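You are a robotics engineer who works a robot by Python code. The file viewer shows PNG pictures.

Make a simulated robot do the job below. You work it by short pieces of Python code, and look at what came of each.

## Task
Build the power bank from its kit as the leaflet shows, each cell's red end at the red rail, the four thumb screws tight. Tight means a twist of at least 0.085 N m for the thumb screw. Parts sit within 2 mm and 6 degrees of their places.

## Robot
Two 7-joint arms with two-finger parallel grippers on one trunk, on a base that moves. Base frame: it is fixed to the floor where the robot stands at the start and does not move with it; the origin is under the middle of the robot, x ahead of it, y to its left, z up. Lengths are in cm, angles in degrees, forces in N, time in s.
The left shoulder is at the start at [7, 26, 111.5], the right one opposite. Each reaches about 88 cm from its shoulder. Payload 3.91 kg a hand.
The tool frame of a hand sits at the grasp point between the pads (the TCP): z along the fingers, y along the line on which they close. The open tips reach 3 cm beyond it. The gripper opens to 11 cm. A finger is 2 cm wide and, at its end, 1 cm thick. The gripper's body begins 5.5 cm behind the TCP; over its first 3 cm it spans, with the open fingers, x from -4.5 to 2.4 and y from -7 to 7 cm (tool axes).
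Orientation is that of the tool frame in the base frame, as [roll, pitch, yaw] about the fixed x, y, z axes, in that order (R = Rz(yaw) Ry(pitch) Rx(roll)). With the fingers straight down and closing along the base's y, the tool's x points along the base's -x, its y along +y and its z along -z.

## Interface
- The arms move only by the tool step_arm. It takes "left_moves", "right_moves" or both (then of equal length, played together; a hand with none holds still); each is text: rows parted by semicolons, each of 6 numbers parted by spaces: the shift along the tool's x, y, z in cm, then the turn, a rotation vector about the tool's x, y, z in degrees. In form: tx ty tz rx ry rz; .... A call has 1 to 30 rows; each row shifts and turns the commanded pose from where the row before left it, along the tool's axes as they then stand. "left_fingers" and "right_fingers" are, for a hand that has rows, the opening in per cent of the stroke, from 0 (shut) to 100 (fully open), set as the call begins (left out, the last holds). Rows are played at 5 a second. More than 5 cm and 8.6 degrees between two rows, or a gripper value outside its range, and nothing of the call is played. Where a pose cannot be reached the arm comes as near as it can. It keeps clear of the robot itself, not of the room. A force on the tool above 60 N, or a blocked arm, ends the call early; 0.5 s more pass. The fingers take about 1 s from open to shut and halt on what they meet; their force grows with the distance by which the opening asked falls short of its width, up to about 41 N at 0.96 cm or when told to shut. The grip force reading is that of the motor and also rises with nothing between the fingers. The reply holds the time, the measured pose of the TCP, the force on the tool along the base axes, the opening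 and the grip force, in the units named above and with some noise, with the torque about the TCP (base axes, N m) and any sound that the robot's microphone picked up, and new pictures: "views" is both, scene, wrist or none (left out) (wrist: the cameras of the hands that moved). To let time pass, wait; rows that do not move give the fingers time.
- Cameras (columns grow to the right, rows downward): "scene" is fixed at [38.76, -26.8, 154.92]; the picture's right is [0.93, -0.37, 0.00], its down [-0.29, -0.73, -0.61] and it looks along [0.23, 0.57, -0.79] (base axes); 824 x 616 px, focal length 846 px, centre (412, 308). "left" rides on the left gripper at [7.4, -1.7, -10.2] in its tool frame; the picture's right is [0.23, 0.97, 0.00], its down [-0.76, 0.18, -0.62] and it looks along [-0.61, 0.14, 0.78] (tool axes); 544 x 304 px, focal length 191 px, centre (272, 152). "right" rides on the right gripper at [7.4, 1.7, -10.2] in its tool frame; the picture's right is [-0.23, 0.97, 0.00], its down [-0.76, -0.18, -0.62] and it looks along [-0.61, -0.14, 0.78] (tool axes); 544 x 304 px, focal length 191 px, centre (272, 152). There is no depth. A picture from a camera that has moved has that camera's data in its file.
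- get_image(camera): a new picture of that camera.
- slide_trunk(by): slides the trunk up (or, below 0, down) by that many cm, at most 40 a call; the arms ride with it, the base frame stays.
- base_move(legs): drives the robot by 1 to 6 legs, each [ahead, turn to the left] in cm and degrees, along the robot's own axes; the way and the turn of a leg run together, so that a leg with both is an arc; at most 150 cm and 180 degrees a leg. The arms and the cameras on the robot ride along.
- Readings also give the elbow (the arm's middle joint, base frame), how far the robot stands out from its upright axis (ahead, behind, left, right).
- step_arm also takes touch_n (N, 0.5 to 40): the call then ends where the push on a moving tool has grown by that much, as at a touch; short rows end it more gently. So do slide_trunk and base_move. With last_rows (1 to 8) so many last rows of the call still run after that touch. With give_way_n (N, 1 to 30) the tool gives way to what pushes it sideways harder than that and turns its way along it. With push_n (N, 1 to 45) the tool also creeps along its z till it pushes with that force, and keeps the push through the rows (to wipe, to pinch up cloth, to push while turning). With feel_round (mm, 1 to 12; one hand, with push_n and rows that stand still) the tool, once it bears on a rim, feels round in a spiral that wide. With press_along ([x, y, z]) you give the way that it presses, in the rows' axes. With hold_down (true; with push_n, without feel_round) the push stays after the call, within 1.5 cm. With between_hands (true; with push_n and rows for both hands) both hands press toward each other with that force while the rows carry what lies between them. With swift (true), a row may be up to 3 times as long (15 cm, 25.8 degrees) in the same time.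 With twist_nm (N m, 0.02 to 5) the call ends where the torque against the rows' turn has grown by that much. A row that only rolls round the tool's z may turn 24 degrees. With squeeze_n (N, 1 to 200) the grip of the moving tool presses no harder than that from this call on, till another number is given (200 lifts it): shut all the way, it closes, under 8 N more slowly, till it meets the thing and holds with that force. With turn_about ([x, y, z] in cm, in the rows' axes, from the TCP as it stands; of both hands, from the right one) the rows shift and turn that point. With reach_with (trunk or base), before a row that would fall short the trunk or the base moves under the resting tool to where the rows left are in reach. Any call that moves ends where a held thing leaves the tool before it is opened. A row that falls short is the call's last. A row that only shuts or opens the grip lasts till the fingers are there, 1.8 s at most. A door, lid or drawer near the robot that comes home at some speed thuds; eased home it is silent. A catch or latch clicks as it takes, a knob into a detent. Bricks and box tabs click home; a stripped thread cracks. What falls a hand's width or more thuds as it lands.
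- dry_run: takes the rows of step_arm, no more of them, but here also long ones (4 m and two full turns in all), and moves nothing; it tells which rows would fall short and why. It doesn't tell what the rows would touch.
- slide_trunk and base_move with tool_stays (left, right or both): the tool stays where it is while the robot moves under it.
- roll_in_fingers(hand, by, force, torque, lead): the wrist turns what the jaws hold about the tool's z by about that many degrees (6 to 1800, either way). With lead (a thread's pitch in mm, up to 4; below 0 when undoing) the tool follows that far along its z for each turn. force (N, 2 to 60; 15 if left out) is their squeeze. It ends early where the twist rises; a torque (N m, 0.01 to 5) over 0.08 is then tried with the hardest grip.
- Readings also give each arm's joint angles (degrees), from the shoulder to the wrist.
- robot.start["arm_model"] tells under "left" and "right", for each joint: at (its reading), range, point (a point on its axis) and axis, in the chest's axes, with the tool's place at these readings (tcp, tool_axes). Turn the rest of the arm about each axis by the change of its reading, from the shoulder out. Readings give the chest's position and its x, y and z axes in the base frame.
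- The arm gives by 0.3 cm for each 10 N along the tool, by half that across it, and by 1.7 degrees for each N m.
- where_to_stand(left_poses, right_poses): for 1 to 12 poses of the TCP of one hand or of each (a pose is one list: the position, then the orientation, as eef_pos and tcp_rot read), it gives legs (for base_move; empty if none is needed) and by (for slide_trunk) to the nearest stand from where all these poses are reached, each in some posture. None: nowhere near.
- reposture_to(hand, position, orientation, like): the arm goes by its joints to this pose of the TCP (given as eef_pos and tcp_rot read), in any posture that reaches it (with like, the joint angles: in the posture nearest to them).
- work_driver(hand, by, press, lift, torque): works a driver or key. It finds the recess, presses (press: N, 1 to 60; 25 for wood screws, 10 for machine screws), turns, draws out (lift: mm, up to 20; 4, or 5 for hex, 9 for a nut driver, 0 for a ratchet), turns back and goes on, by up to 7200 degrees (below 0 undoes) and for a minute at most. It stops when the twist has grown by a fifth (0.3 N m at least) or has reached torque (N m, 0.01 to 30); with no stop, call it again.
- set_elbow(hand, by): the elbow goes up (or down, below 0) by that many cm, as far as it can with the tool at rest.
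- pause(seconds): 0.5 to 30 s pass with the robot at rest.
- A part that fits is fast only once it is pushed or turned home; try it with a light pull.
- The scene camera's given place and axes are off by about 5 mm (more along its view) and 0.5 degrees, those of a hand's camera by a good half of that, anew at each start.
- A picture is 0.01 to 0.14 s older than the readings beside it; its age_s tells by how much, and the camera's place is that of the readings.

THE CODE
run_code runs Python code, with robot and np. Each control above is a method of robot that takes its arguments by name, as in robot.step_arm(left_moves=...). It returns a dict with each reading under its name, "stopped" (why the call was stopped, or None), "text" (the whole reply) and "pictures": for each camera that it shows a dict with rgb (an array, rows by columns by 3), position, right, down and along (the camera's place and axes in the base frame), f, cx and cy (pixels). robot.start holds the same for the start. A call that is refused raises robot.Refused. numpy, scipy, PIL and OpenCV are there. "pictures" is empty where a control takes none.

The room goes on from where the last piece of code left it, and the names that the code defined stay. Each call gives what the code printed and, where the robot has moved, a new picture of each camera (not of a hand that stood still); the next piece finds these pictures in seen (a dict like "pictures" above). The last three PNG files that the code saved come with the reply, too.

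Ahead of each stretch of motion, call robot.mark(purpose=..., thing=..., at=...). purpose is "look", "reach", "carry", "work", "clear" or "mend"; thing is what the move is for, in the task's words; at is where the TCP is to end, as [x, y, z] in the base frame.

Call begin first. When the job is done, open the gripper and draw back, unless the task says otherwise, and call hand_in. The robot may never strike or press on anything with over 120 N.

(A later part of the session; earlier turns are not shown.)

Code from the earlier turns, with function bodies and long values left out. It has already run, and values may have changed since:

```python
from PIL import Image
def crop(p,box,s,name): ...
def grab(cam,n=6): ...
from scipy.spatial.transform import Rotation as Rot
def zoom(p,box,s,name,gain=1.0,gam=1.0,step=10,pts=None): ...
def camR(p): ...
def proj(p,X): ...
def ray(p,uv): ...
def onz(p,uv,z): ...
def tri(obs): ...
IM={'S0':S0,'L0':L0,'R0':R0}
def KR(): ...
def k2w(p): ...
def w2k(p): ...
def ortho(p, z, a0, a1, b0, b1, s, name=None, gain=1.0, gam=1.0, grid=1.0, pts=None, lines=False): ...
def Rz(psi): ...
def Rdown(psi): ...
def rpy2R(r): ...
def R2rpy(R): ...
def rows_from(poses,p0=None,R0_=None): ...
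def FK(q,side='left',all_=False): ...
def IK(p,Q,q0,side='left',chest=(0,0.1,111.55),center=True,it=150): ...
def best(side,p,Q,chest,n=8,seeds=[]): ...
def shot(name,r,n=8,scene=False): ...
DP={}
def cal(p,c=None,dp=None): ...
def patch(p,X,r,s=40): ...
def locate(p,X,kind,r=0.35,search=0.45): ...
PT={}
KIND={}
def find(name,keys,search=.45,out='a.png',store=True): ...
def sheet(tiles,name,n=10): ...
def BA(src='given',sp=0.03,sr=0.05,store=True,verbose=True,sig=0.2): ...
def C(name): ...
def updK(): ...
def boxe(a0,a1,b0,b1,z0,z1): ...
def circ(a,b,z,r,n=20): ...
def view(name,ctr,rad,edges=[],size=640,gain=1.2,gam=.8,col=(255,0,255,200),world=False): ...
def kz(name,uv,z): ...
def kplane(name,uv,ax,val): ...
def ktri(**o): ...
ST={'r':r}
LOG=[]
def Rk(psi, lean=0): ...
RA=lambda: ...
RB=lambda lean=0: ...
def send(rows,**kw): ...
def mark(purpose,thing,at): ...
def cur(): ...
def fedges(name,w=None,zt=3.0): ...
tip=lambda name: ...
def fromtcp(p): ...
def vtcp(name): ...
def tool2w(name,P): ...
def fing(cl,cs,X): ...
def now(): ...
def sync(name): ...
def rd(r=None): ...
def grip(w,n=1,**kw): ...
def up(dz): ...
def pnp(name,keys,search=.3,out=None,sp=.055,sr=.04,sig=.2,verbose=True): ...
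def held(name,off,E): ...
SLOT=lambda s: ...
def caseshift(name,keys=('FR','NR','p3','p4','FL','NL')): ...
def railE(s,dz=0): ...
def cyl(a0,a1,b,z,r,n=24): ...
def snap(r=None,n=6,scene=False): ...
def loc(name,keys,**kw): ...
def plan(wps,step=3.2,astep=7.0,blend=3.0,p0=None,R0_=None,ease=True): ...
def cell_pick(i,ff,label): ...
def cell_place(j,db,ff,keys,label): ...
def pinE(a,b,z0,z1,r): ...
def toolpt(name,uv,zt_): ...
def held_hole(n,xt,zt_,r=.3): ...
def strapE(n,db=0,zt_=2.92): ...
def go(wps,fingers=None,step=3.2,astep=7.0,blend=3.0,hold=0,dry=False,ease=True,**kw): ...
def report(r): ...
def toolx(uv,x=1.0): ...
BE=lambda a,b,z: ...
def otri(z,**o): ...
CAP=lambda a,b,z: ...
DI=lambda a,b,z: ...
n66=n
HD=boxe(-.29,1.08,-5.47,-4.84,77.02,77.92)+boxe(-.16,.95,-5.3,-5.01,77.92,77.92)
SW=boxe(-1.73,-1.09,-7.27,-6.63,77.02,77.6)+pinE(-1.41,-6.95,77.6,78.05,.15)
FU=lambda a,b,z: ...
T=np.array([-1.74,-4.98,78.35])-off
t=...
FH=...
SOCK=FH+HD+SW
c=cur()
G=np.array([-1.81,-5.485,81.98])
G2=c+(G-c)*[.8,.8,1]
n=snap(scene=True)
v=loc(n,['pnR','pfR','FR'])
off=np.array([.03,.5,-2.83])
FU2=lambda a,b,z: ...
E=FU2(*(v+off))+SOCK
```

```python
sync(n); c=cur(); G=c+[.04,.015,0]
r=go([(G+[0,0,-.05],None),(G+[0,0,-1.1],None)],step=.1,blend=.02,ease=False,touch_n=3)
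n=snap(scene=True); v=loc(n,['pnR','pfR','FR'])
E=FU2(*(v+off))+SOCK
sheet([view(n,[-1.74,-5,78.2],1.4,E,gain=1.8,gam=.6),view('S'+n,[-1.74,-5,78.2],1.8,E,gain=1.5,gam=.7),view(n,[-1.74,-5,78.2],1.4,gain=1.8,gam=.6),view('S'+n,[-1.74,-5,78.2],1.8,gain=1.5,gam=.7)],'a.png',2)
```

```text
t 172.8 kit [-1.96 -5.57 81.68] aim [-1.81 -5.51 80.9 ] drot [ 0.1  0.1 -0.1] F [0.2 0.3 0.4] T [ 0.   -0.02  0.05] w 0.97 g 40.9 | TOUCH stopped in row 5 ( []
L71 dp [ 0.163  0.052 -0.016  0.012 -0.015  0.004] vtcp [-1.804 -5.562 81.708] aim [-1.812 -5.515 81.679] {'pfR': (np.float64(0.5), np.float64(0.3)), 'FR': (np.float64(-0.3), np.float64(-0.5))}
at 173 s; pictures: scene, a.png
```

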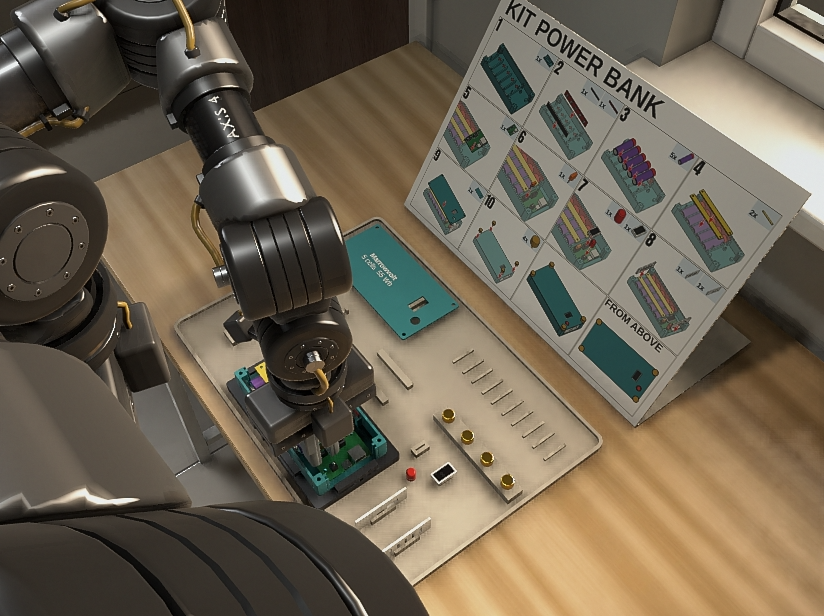

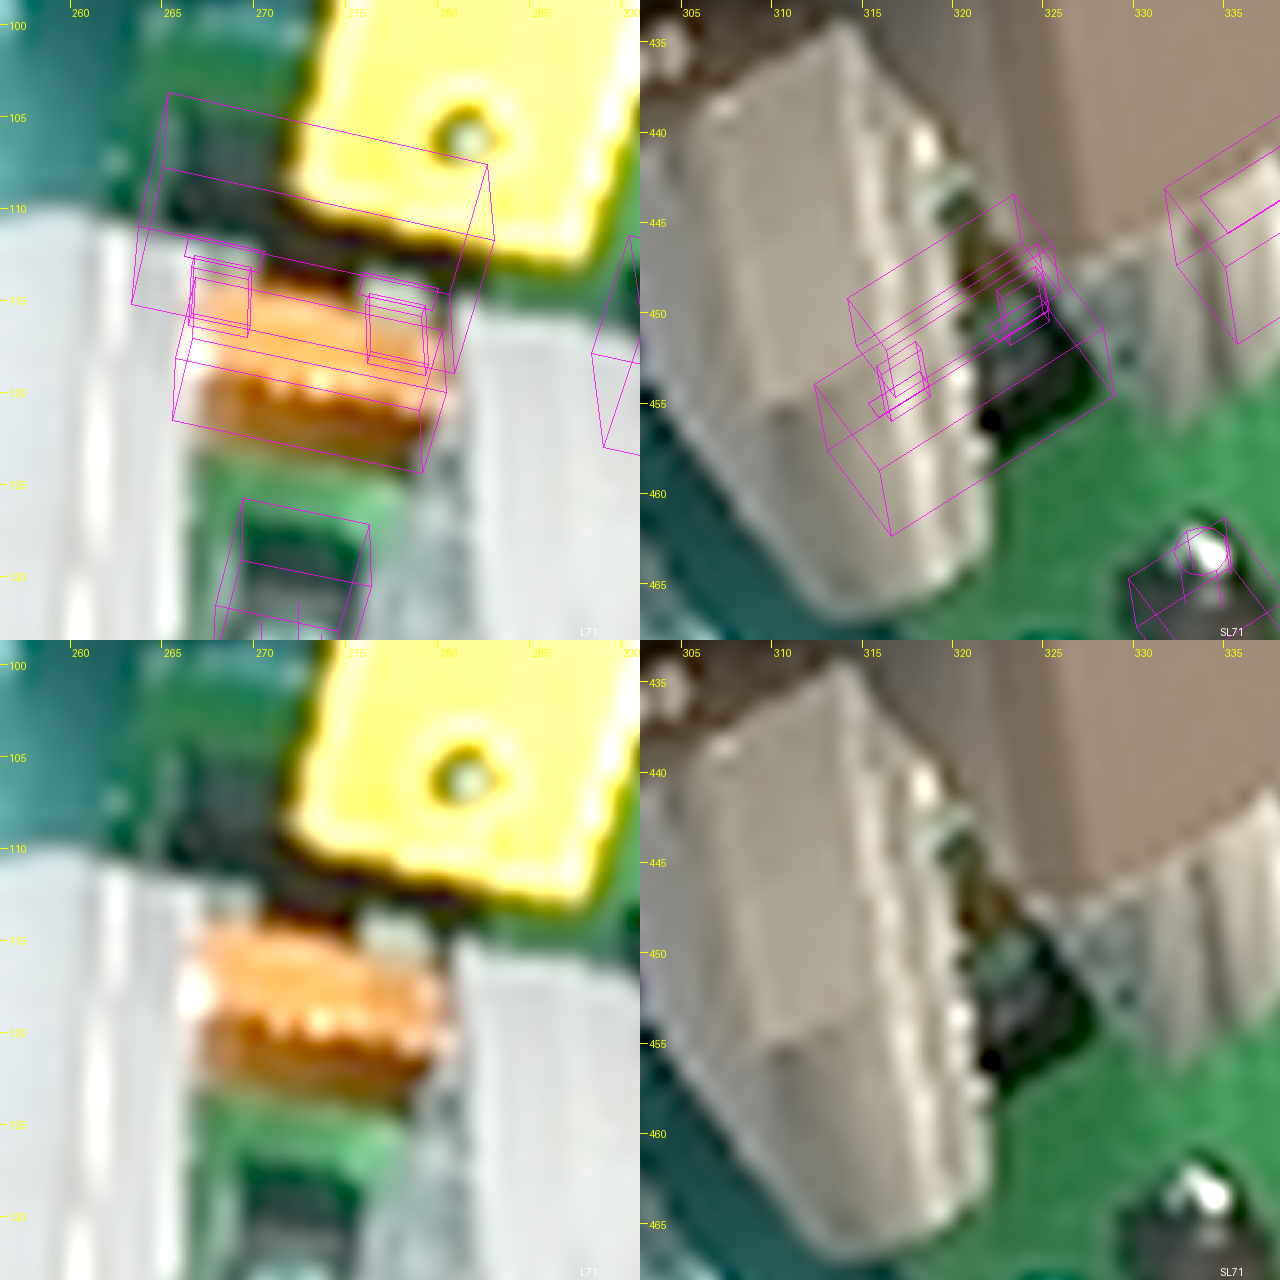

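```python
mark('work','fuse',[-1.8,-5.5,81.18])
def feel(mm,push,n=2):
    r=robot.step_arm(left_moves='; '.join(['0 0 0 0 0 0']*n),push_n=push,feel_round=mm); ST['r']=r; LOG.append(r); report(r)
    print([l for l in r['text'].split('\n') if 'feel' in l or 'felt' in l or 'touch' in l]); ST['p']=np.array(r['left_eef_pos'],float); return r
r=feel(2,10)
n=snap(scene=True); v=loc(n,['pnR','pfR','FR'])
E=FU2(*(v+off))+SOCK
sheet([view(n,[-1.74,-5,78.2],1.4,E,gain=1.8,gam=.6),view('S'+n,[-1.74,-5,78.2],1.8,E,gain=1.5,gam=.7),view(n,[-1.74,-5,78.2],1.4,gain=1.8,gam=.6),view('S'+n,[-1.74,-5,78.2],1.8,gain=1.5,gam=.7)],'a.png',2)
```

```text
t 177.6 kit [-1.76 -5.48 81.19] aim [-1.81 -5.51 81.68] drot [ 0.1  0.2 -0.1] F [-0.  -0.5 -0.8] T [ 0.01 -0.03  0.03] w 0.97 g 41.2 | stopped in row 2 (left hand): it sank and bears again, or is held from two sides; the commanded pose is now the measured one ['left_mean force: [0.1, 0.23, 7.13]', 'the left tool went since the first touch: [0.03, 0.01, -0.4]', 'heard: snap']
['the left tool went since the first touch: [0.03, 0.01, -0.4]']
L72 dp [ 0.088 -0.058  0.001 -0.002 -0.005 -0.004] vtcp [-1.762 -5.546 81.187] aim [-1.764 -5.485 81.19 ] {'pfR': (np.float64(0.4), np.float64(0.3)), 'FR': (np.float64(-0.4), np.float64(-0.5))}
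at 178 s; pictures: scene, left, a.png
```

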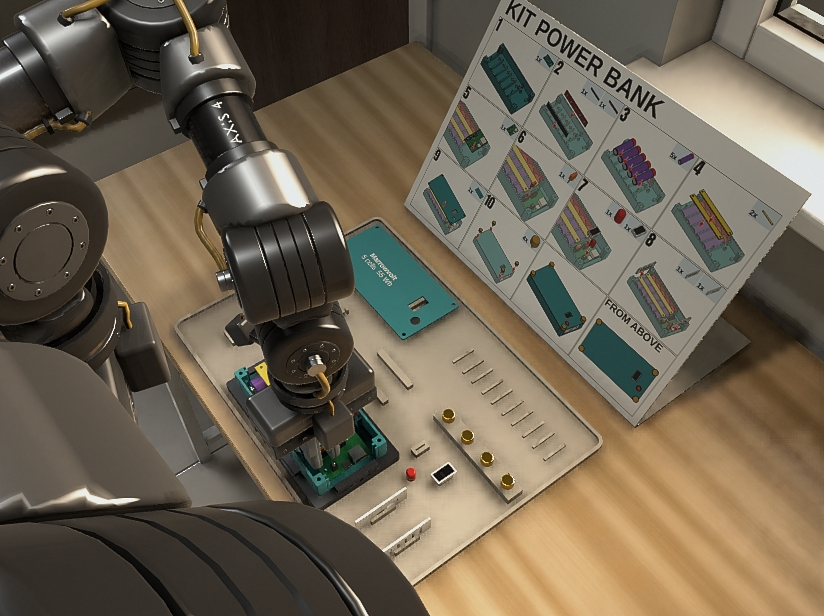

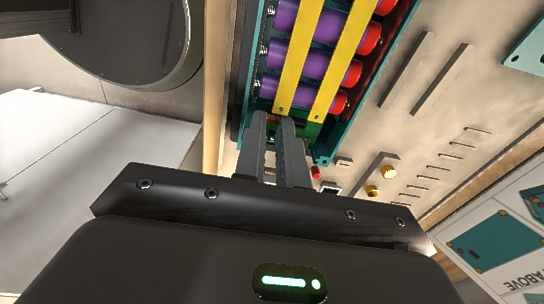

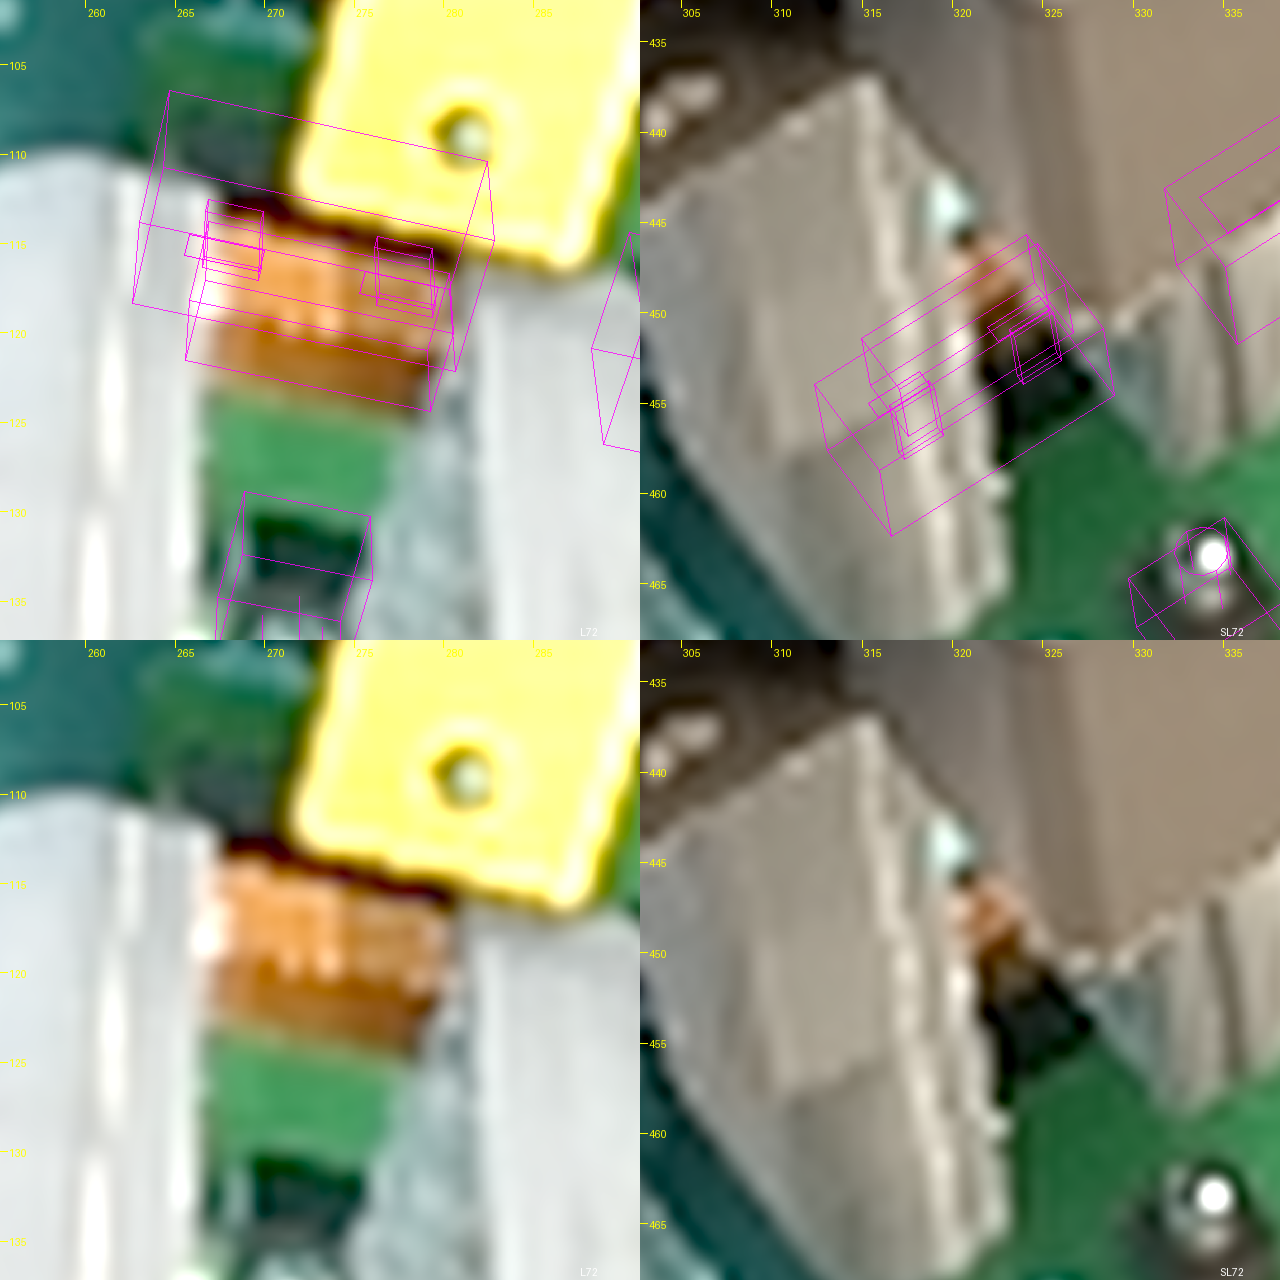

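```python
sync(n); c=cur(); mark('clear','fuse',c+[0,0,1.8]); grip(1.5)
go([(c+[0,0,1.8],None)],step=1.0,ease=False)
RT=lambda t: KR()@Rot.from_euler('x',-t,degrees=True).as_matrix()@Rdown(-90)
T=np.array([7.38,-14.42,79.26]); mark('reach','display',T)
go([([-.5,-6.8,83.6],None),(T+[0,0,3.8],RT(10)),(T+[0,0,1.0],RT(10))],fingers=3.1,blend=1.8,step=2.4,hold=1)
n=snap(scene=True); v=loc(n,['FR','NR'],out='b.png')
DI=lambda a,b,z:boxe(a-1.17,a+1.17,b-.67,b+.67,z-.45,z)
E=CAP(4.77,-11.71,76.36)+DI(7.38,-13.80,76.36)
sheet([view(n,[6.6,-13,76.3],3.0,E,size=640),view('S'+n,[6.6,-13,76.3],3.0,E,size=640),view('S0',[7.4,-13.8,76.3],2.0,E,size=640),view('S'+n,[-.6,-5.8,77.5],2.4,SOCK+FU(-1.78,-4.99,78.35),size=640,gain=1.5,gam=.7)],'a.png',2)
```

```text
t 178.5 kit [-1.76 -5.47 81.19] aim [-1.76 -5.55 81.19] drot [ 0.1  0.2 -0.1] F [ 0.5 -0.5 -0.7] T [-0.02  0.   -0.02] w 1.47 g 0.0 | None ['left_mean force: [0.43, 0.04, 0.08]']
t 179.4 kit [-1.97 -5.48 83.12] aim [-1.76 -5.55 82.99] drot [ 0.2  0.2 -0.1] F [ 0.6 -0.5  0.1] T [0.04 0.06 0.  ] w 1.47 g 0.1 | None []
t 182.2 kit [  7.3  -14.5   80.28] aim [  7.38 -14.42  80.26] drot [ 0.2  0.2 -0.3] F [ 0.9  0.4 -0.1] T [ 0.01 -0.01  0.  ] w 3.06 g 0.0 | None []
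L73 dp [ 0.004  0.128 -0.04   0.014 -0.001 -0.001] vtcp [  7.353 -14.309  80.196] aim [  7.38 -14.42  80.26] {}
at 182 s; pictures: scene, left, b.png, a.png
```

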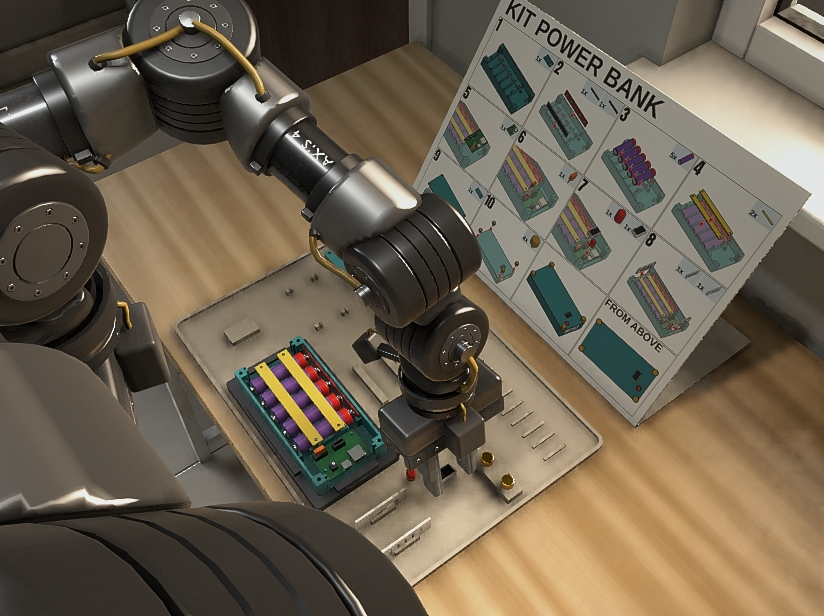

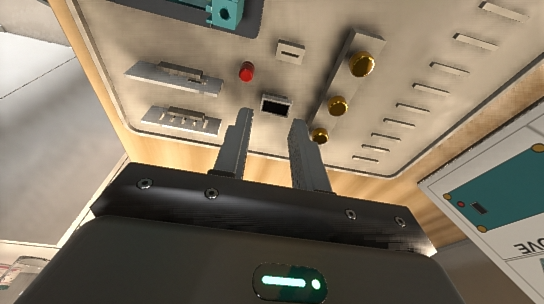

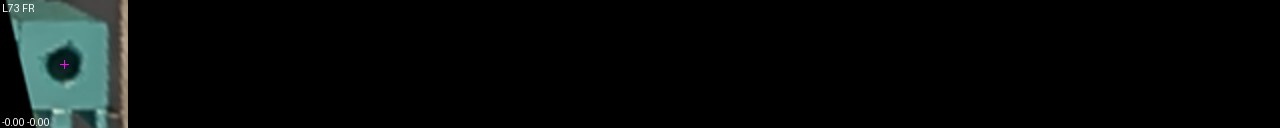

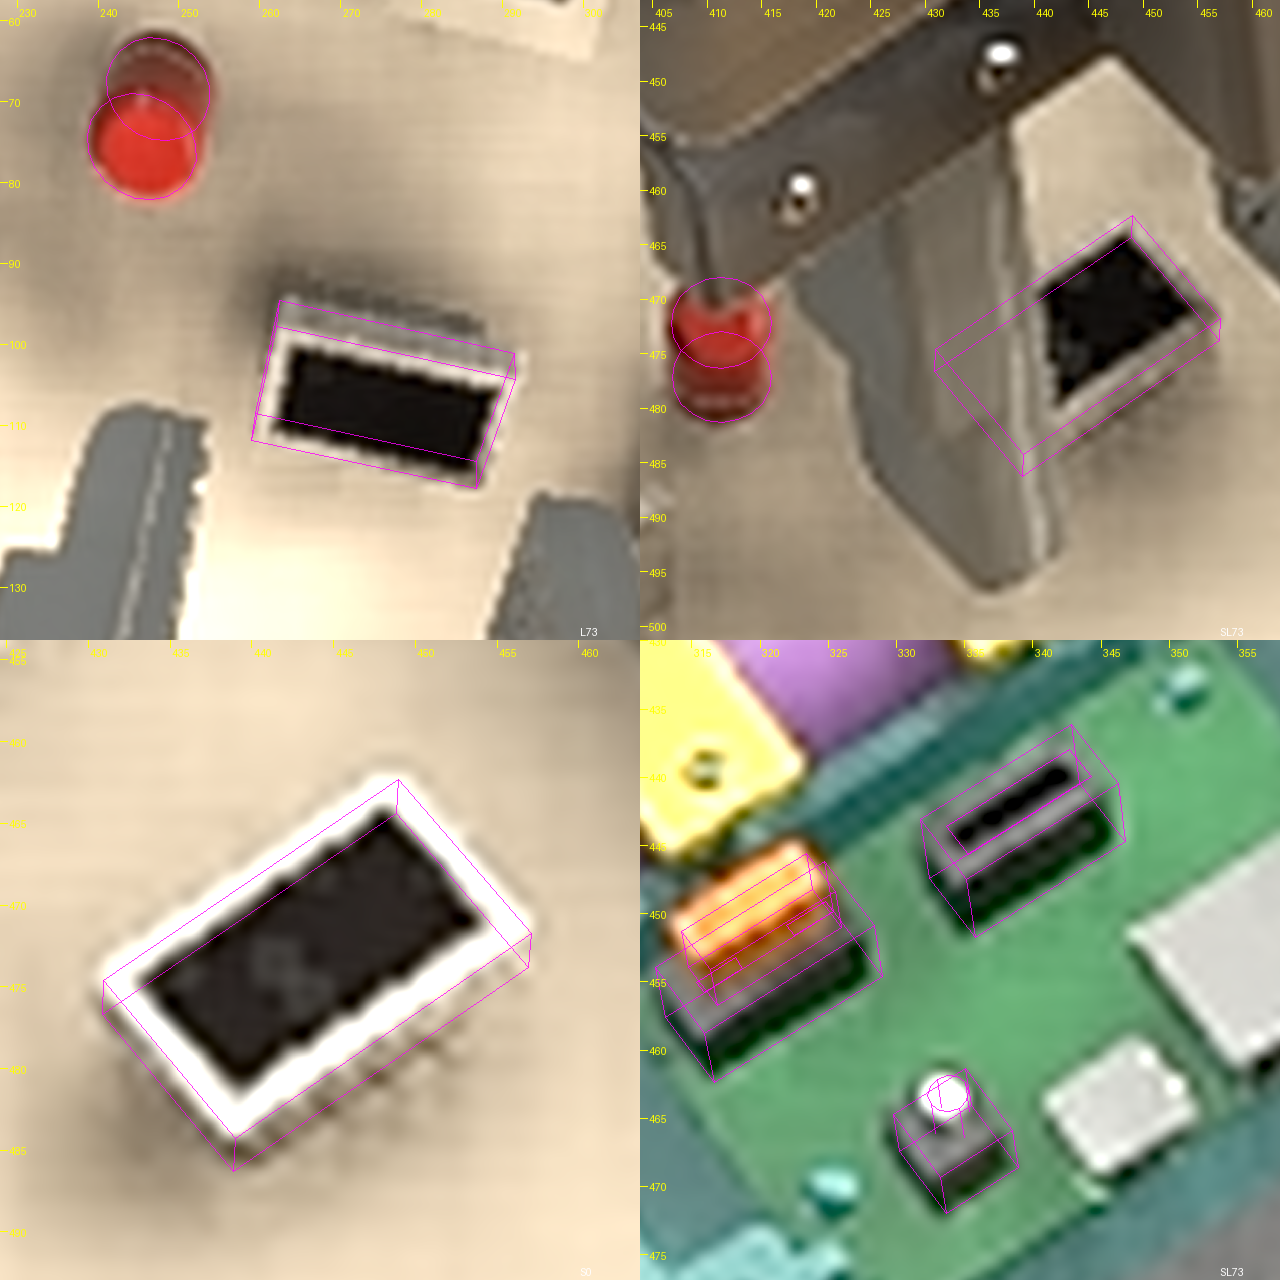

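```python
def sync(name,g=1.0): ST['p']=ST['p']+g*(vtcp(name)[0]-ST['p'])
sync(n,.6); T=np.array([7.42,-14.45,79.31])
go([(T+[0,0,.55],None),(T,None)],step=.4,blend=.1,hold=1)
n=snap(scene=True); v=loc(n,['FR'])
def corner(n,s=-1): return w2k(tool2w(n,[1,s*IM[n]['w']/2,3.17]))
print(corner(n),corner(n,1))
E=DI(7.42,-13.81,76.43)
sheet([view(n,[7.4,-13.8,76.3],2.4,E,size=640),view('S'+n,[7.4,-14.2,76.3],2.6,DI(7.38,-13.78,76.43),size=640)],'a.png',2)
```

```text
t 183.5 kit [  7.34 -14.48  79.37] aim [  7.42 -14.45  79.31] drot [ 0.1  0.1 -0.2] F [1.  0.4 0. ] T [-0.01  0.01  0.05] w 3.06 g 0.1 | None []
L74 dp [ 0.024  0.057 -0.022  0.006 -0.002 -0.   ] vtcp [  7.389 -14.421  79.344] aim [  7.42 -14.45  79.31] {}
[  5.856 -13.977  76.051] [  8.916 -13.988  76.046]
at 184 s; pictures: scene, left, a.png
```

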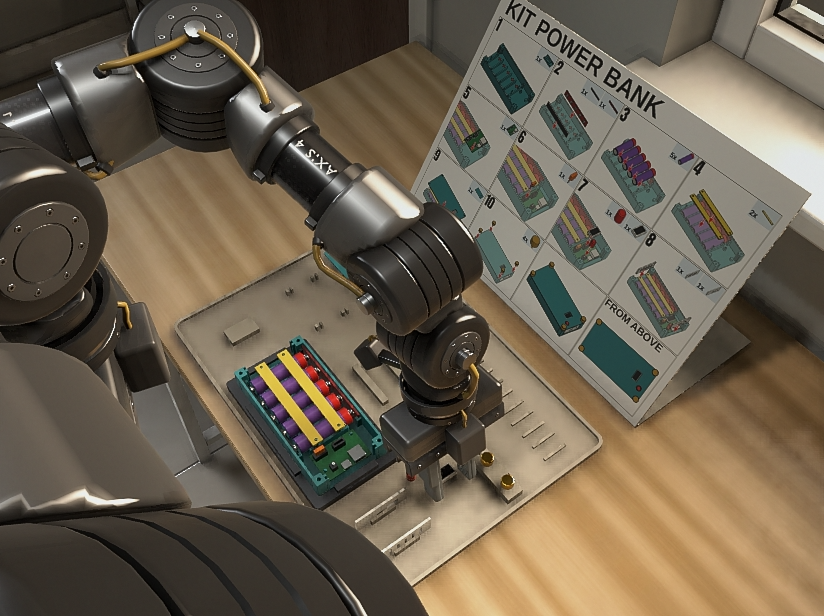

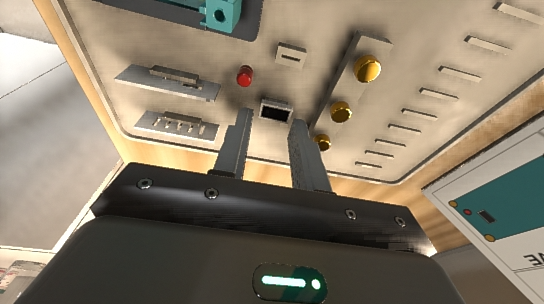

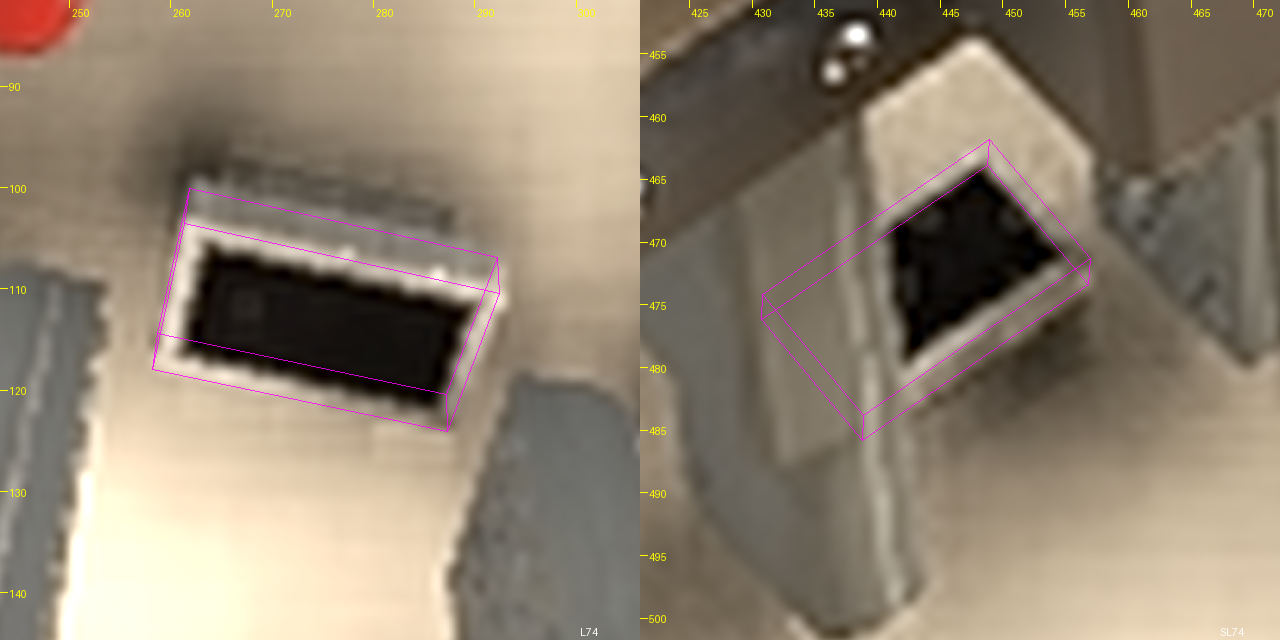

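```python
r=grip(0); n=snap(); v=loc(n,['FR']); off=np.array([v[0],-13.81,76.43])-v; print(off)
t=[view(n,[7.4,-13.8,76.3],2.0,DI(*(v+off)))]
T=np.array([.355,-5.175,78.40])-off; mark('carry','display',T); c=cur()
go([([c[0],c[1],84.0],None),(T+[0,0,2.7],None),(T+[0,0,1.0],None)],blend=1.6,step=2.2,hold=2)
n=snap(scene=True); v=loc(n,['pnR','pfR','FR'],out='b.png')
HD=boxe(-.33,1.04,-5.49,-4.86,77.02,77.92)+boxe(-.18,.89,-5.3,-5.05,77.92,77.92); SOCK=FH+HD+SW
DI2=lambda a,b,z:DI(a,b,z)+boxe(a-.5,a+.5,b-.1,b+.1,z-1.0,z-.45)
E=DI2(*(v+off))+SOCK; print(corner(n))
t+=[view(n,[.3,-5,78.5],2.0,E,gain=1.5,gam=.7),view('S'+n,[.3,-5,78.5],2.4,E,gain=1.5,gam=.7),view(n,[.3,-5,78.5],2.0,gain=1.5,gam=.7)]
sheet(t,'a.png',2)
```

```text
t 184.1 kit [  7.36 -14.49  79.34] aim [  7.42 -14.45  79.31] drot [ 0.1  0.1 -0.2] F [-0.2  0.3 -0.4] T [-0.01 -0.01  0.02] w 2.27 g 40.6 | None ['left_mean force: [0.14, 0.0, -0.21]']
L75 dp [ 0.023  0.056 -0.022  0.006 -0.002 -0.   ] vtcp [  7.406 -14.426  79.314] aim [  7.42 -14.45  79.31] {}
[ 0.     0.616 -2.884]
t 187.4 kit [ 0.35 -5.9  82.26] aim [ 0.35 -5.79 82.28] drot [ 0.2  0.2 -0.2] F [-0.3 -0.4  0.3] T [ 0.02 -0.   -0.02] w 2.27 g 41.0 | None ['left_mean force: [-0.19, 0.04, 0.18]']
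L76 dp [ 0.104 -0.014  0.059 -0.008 -0.017 -0.003] vtcp [ 0.437 -5.933 82.319] aim [ 0.355 -5.791 82.284] {'FR': (np.float64(-0.7), np.float64(0.3))}
[-0.706 -5.485 79.028]
at 188 s; pictures: scene, left, b.png, a.png
```

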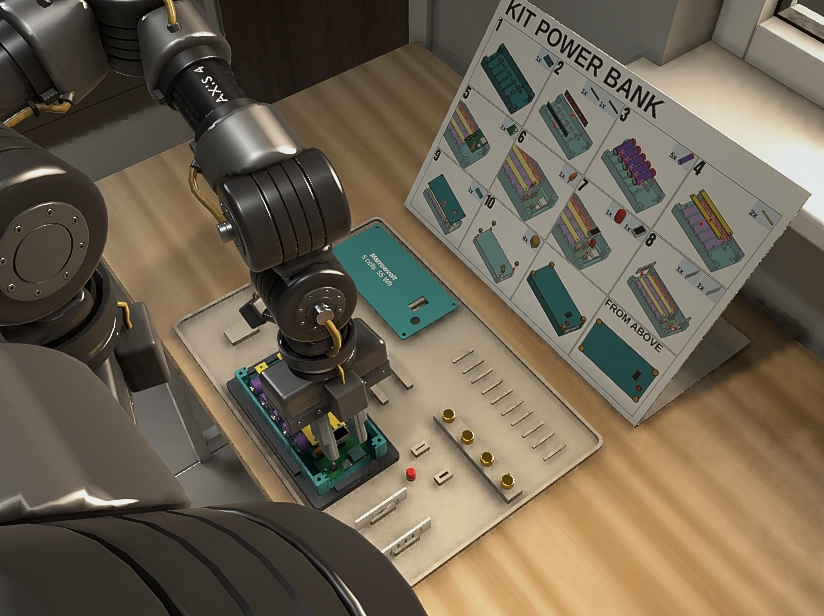

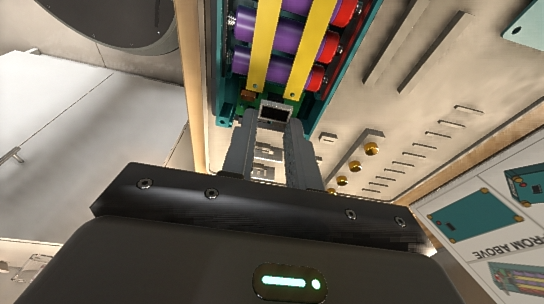

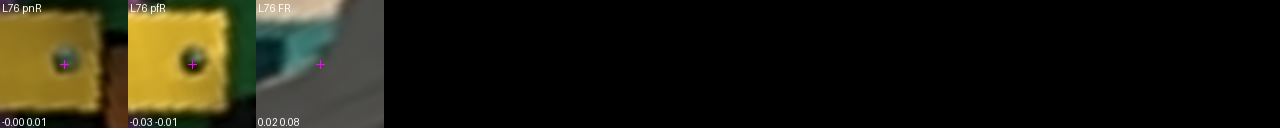

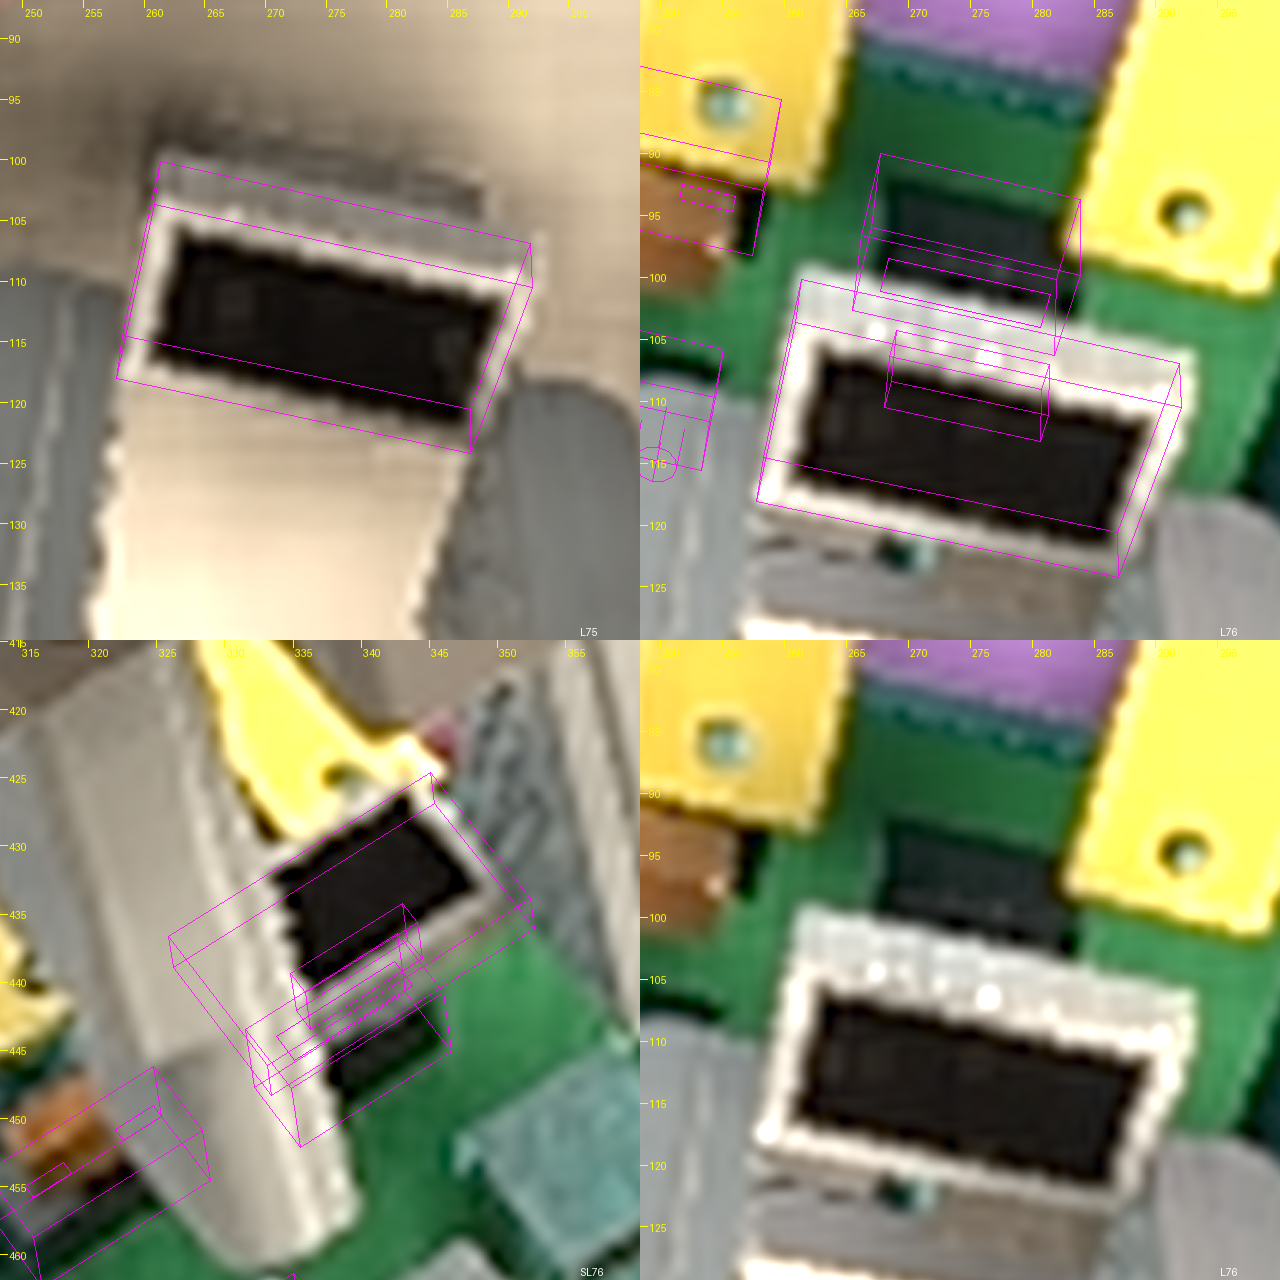

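```python
_loc0=locate
def locate(p,X,kind,r=0.35,search=0.45):
    if kind=='noy':
        q=dict(p); f=p['rgbf']; s=(f[...,0]+f[...,1])/2-f[...,2]; q['rgbf']=np.dstack([s,s,s]).astype(np.float32)
        uv,X,_=_loc0(q,X,'dark',r,search); return uv,X,patch(p,X,.8)[0]
    return _loc0(p,X,kind,r,search)
def casefix(name,keys=('FR','NR')):
    DP.pop(name,None); d=np.mean(list(caseshift(name,keys).values()),0); DP[name]=np.r_[-(KR()@np.r_[d,0]),0,0,0]; return d
for m in('SL66','SL73','SL76'): print(casefix(m))
for k in('pnR','pfR'):
    KIND[k]=('noy',.33); print(k,[w2k(locate(C(m),PT[k],'noy',.33,.15)[1]) for m in(('SL66','SL73')+(('L66','L67') if k=='pfR' else ()))])
print('hdr',ktri(L66=(172.8,27.8),SL66=(338.2,441.9)),kz('SL73',(338.3,442.2),77.92))
print('slot',ktri(L66=(140,15),SL66=(323.3,450.4)))
print('stem',ktri(L66=(143.5,54.7),SL66=(333.6,463.2)),kz('SL73',(333.5,463.2),78.05))
v=loc(n,['pnR','pfR','NR'],out='b.png')
```

```text
[-0.037  0.028]
[-0.039  0.026]
[-0.038  0.033]
pnR [array([-1.422, -3.879, 78.5  ]), array([-1.428, -3.875, 78.5  ])]
pfR [array([ 1.359, -3.856, 78.5  ]), array([ 1.353, -3.847, 78.5  ]), array([ 1.298, -3.643, 78.5  ]), array([ 1.327, -3.743, 78.5  ])]
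hdr (array([ 0.352, -5.169, 77.957]), np.float64(0.1)) [ 0.349 -5.181 77.92 ]
slot (array([-1.383, -5.002, 77.817]), np.float64(0.1))
stem (array([-1.398, -6.967, 78.064]), np.float64(0.1)) [-1.395 -6.959 78.05 ]
L76 dp [ 0.036  0.013  0.078 -0.005 -0.006 -0.002] vtcp [ 0.377 -5.889 82.337] aim [ 0.355 -5.791 82.284] {'pfR': (np.float64(0.4), np.float64(0.1))}
at 188 s; pictures: b.png
```

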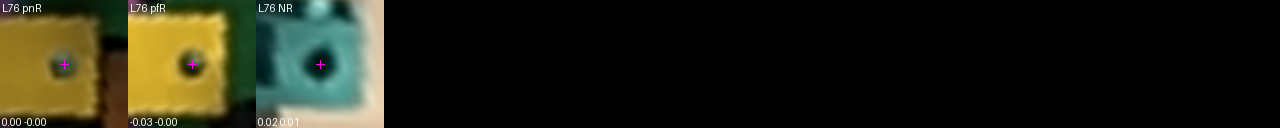

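```python
PT['pnR']=k2w([-1.42,-3.89,78.5]);PT['pfR']=k2w([1.37,-3.88,78.5])
sync(n); c=cur(); G=c+[-.045,.085,0]
r=go([(G+[0,0,-.2],None),(G+[0,0,-1.3],None)],step=.12,blend=.02,ease=False,touch_n=3)
n=snap(scene=True); v=loc(n,['pnR','pfR','NR']); casefix('S'+n); print(v+off,corner(n))
HD=boxe(-.33,1.03,-5.44,-4.92,77.02,77.95)+boxe(-.18,.89,-5.3,-5.05,77.95,77.95); SOCK=FH+HD+SW
E=DI2(*(v+off))+SOCK
sheet([view(n,[.3,-5,78.5],2.0,E,gain=1.5,gam=.7),view('S'+n,[.3,-5,78.5],2.4,E,gain=1.5,gam=.7)],'a.png',2)
```

```text
t 189.6 kit [ 0.32 -5.93 81.74] aim [ 0.33 -5.8  81.04] drot [ 0.1  0.2 -0.2] F [ 0.6 -0.2 -0.8] T [-0.02 -0.    0.02] w 2.27 g 41.1 | TOUCH stopped in row 8 ( []
L77 dp [ 0.037  0.017  0.042 -0.003 -0.003  0.003] vtcp [ 0.351 -5.853 81.777] aim [ 0.332 -5.804 81.738] {}
[ 0.351 -5.237 78.893] [-0.793 -5.408 78.486]
at 190 s; pictures: scene, left, a.png
```

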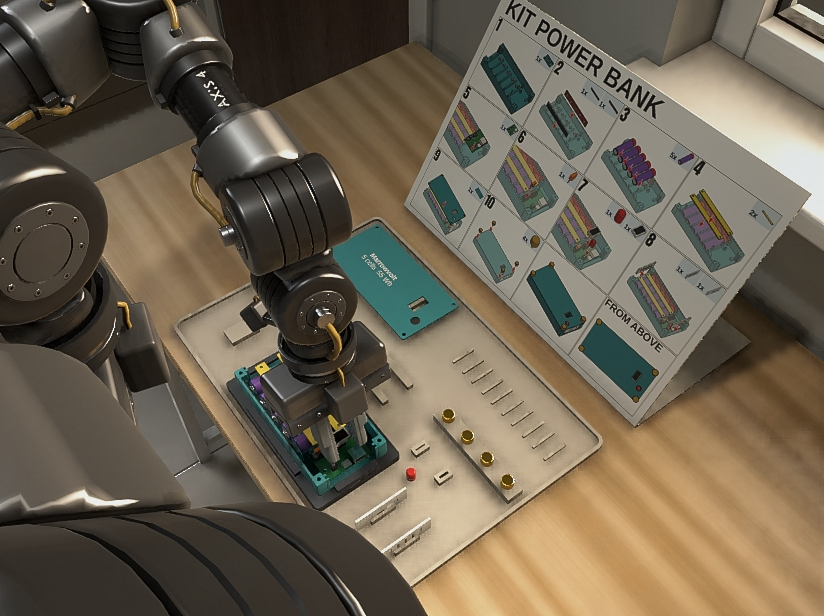

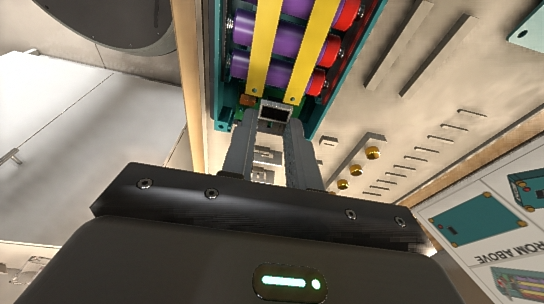

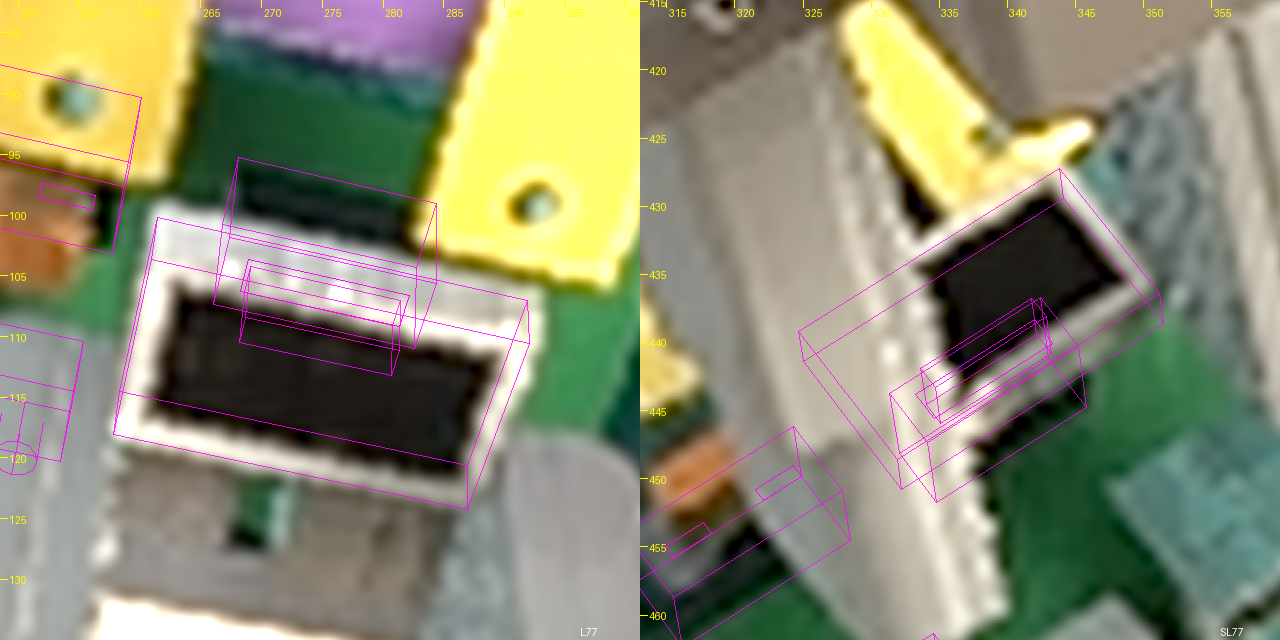

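```python
import inspect
Image.fromarray(C('L77')['rgb']).resize((1088,608),Image.LANCZOS).save('a.png')
sheet([view('L77',(0.35,-5.2,78.2),2.5),view('SL77',(0.35,-5.2,78.2),4)],'b.png',2)
print(off, ST['R'].T@np.array([0,0,-1.]))
```

```text
[ 0.     0.616 -2.884] [0.174 0.    0.985]
at 190 s; pictures: a.png, b.png
```

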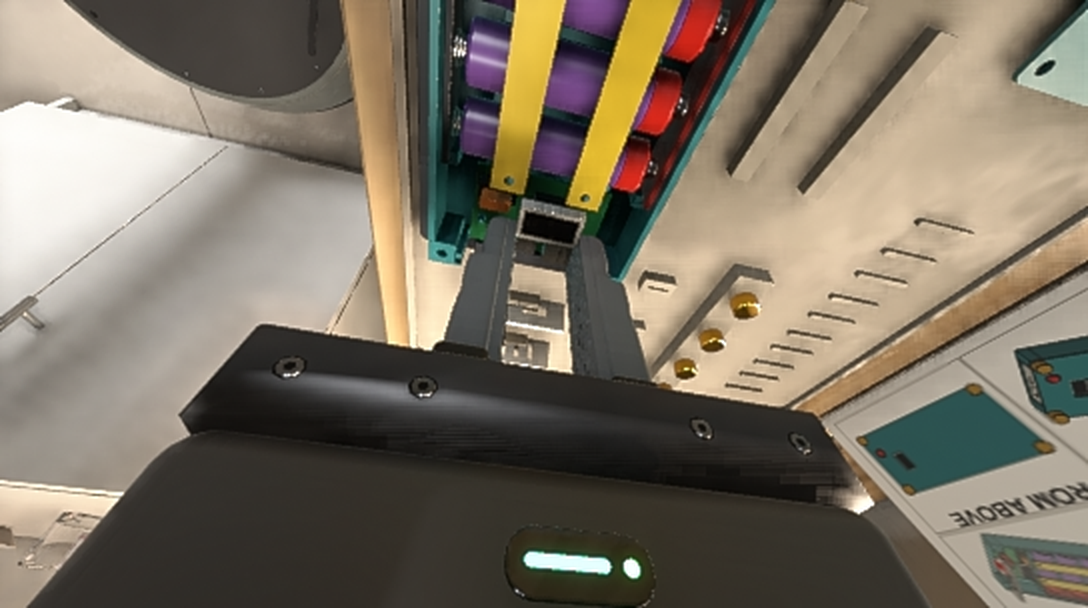

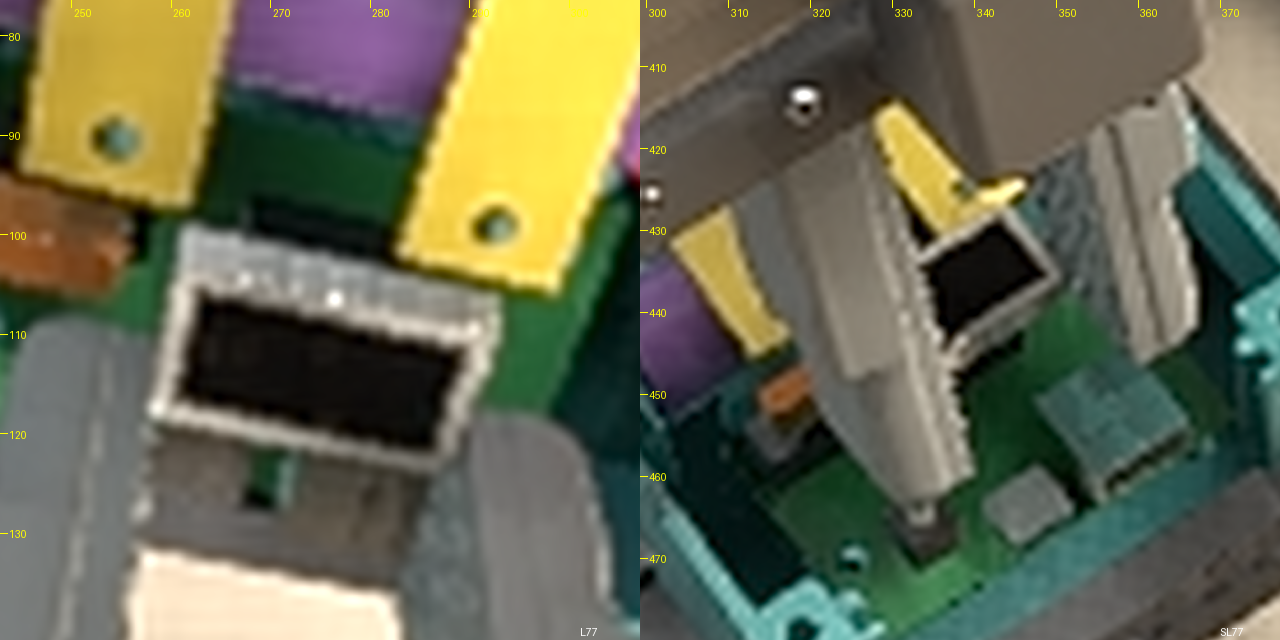

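```python
def feel(mm,push,n=2,along=None):
    kw={} if along is None else dict(press_along=[round(float(x),4) for x in along])
    r=robot.step_arm(left_moves='; '.join(['0 0 0 0 0 0']*n),push_n=push,feel_round=mm,**kw); ST['r']=r; LOG.append(r); report(r)
    print([l for l in r['text'].split('\n') if 'feel' in l or 'felt' in l or 'touch' in l or 'heard' in l]); ST['p']=np.array(r['left_eef_pos'],float); return r
mark('work','display',(0.35,-5.79,81.3))
r=feel(2,10,along=ST['R'].T@np.array([0,0,-1.]))
n=snap(scene=True)
Image.fromarray(C(n)['rgb']).resize((1088,608),Image.LANCZOS).save('a.png')
sheet([view(n,(0.35,-5.2,78.2),2.5),view('S'+n,(0.35,-5.2,78.2),4)],'b.png',2)
```

```text
t 195.5 kit [ 0.31 -6.05 81.21] aim [ 0.33 -5.8  81.74] drot [ 0.9 -0.6 -0.8] F [ 1.2 -0.1  0.7] T [-0.02  0.01 -0.04] w 2.27 g 41.4 | stopped in row 2 (left hand): it sank and bears again, or is held from two sides; the commanded pose is now the measured one ['left_mean force: [1.26, -0.17, 7.21]', 'the left tool went since the first touch: [-0.02, -0.14, -0.42]', 'heard: snap']
['the left tool went since the first touch: [-0.02, -0.14, -0.42]', 'heard: snap']
at 195 s; pictures: scene, left, a.png, b.png
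```

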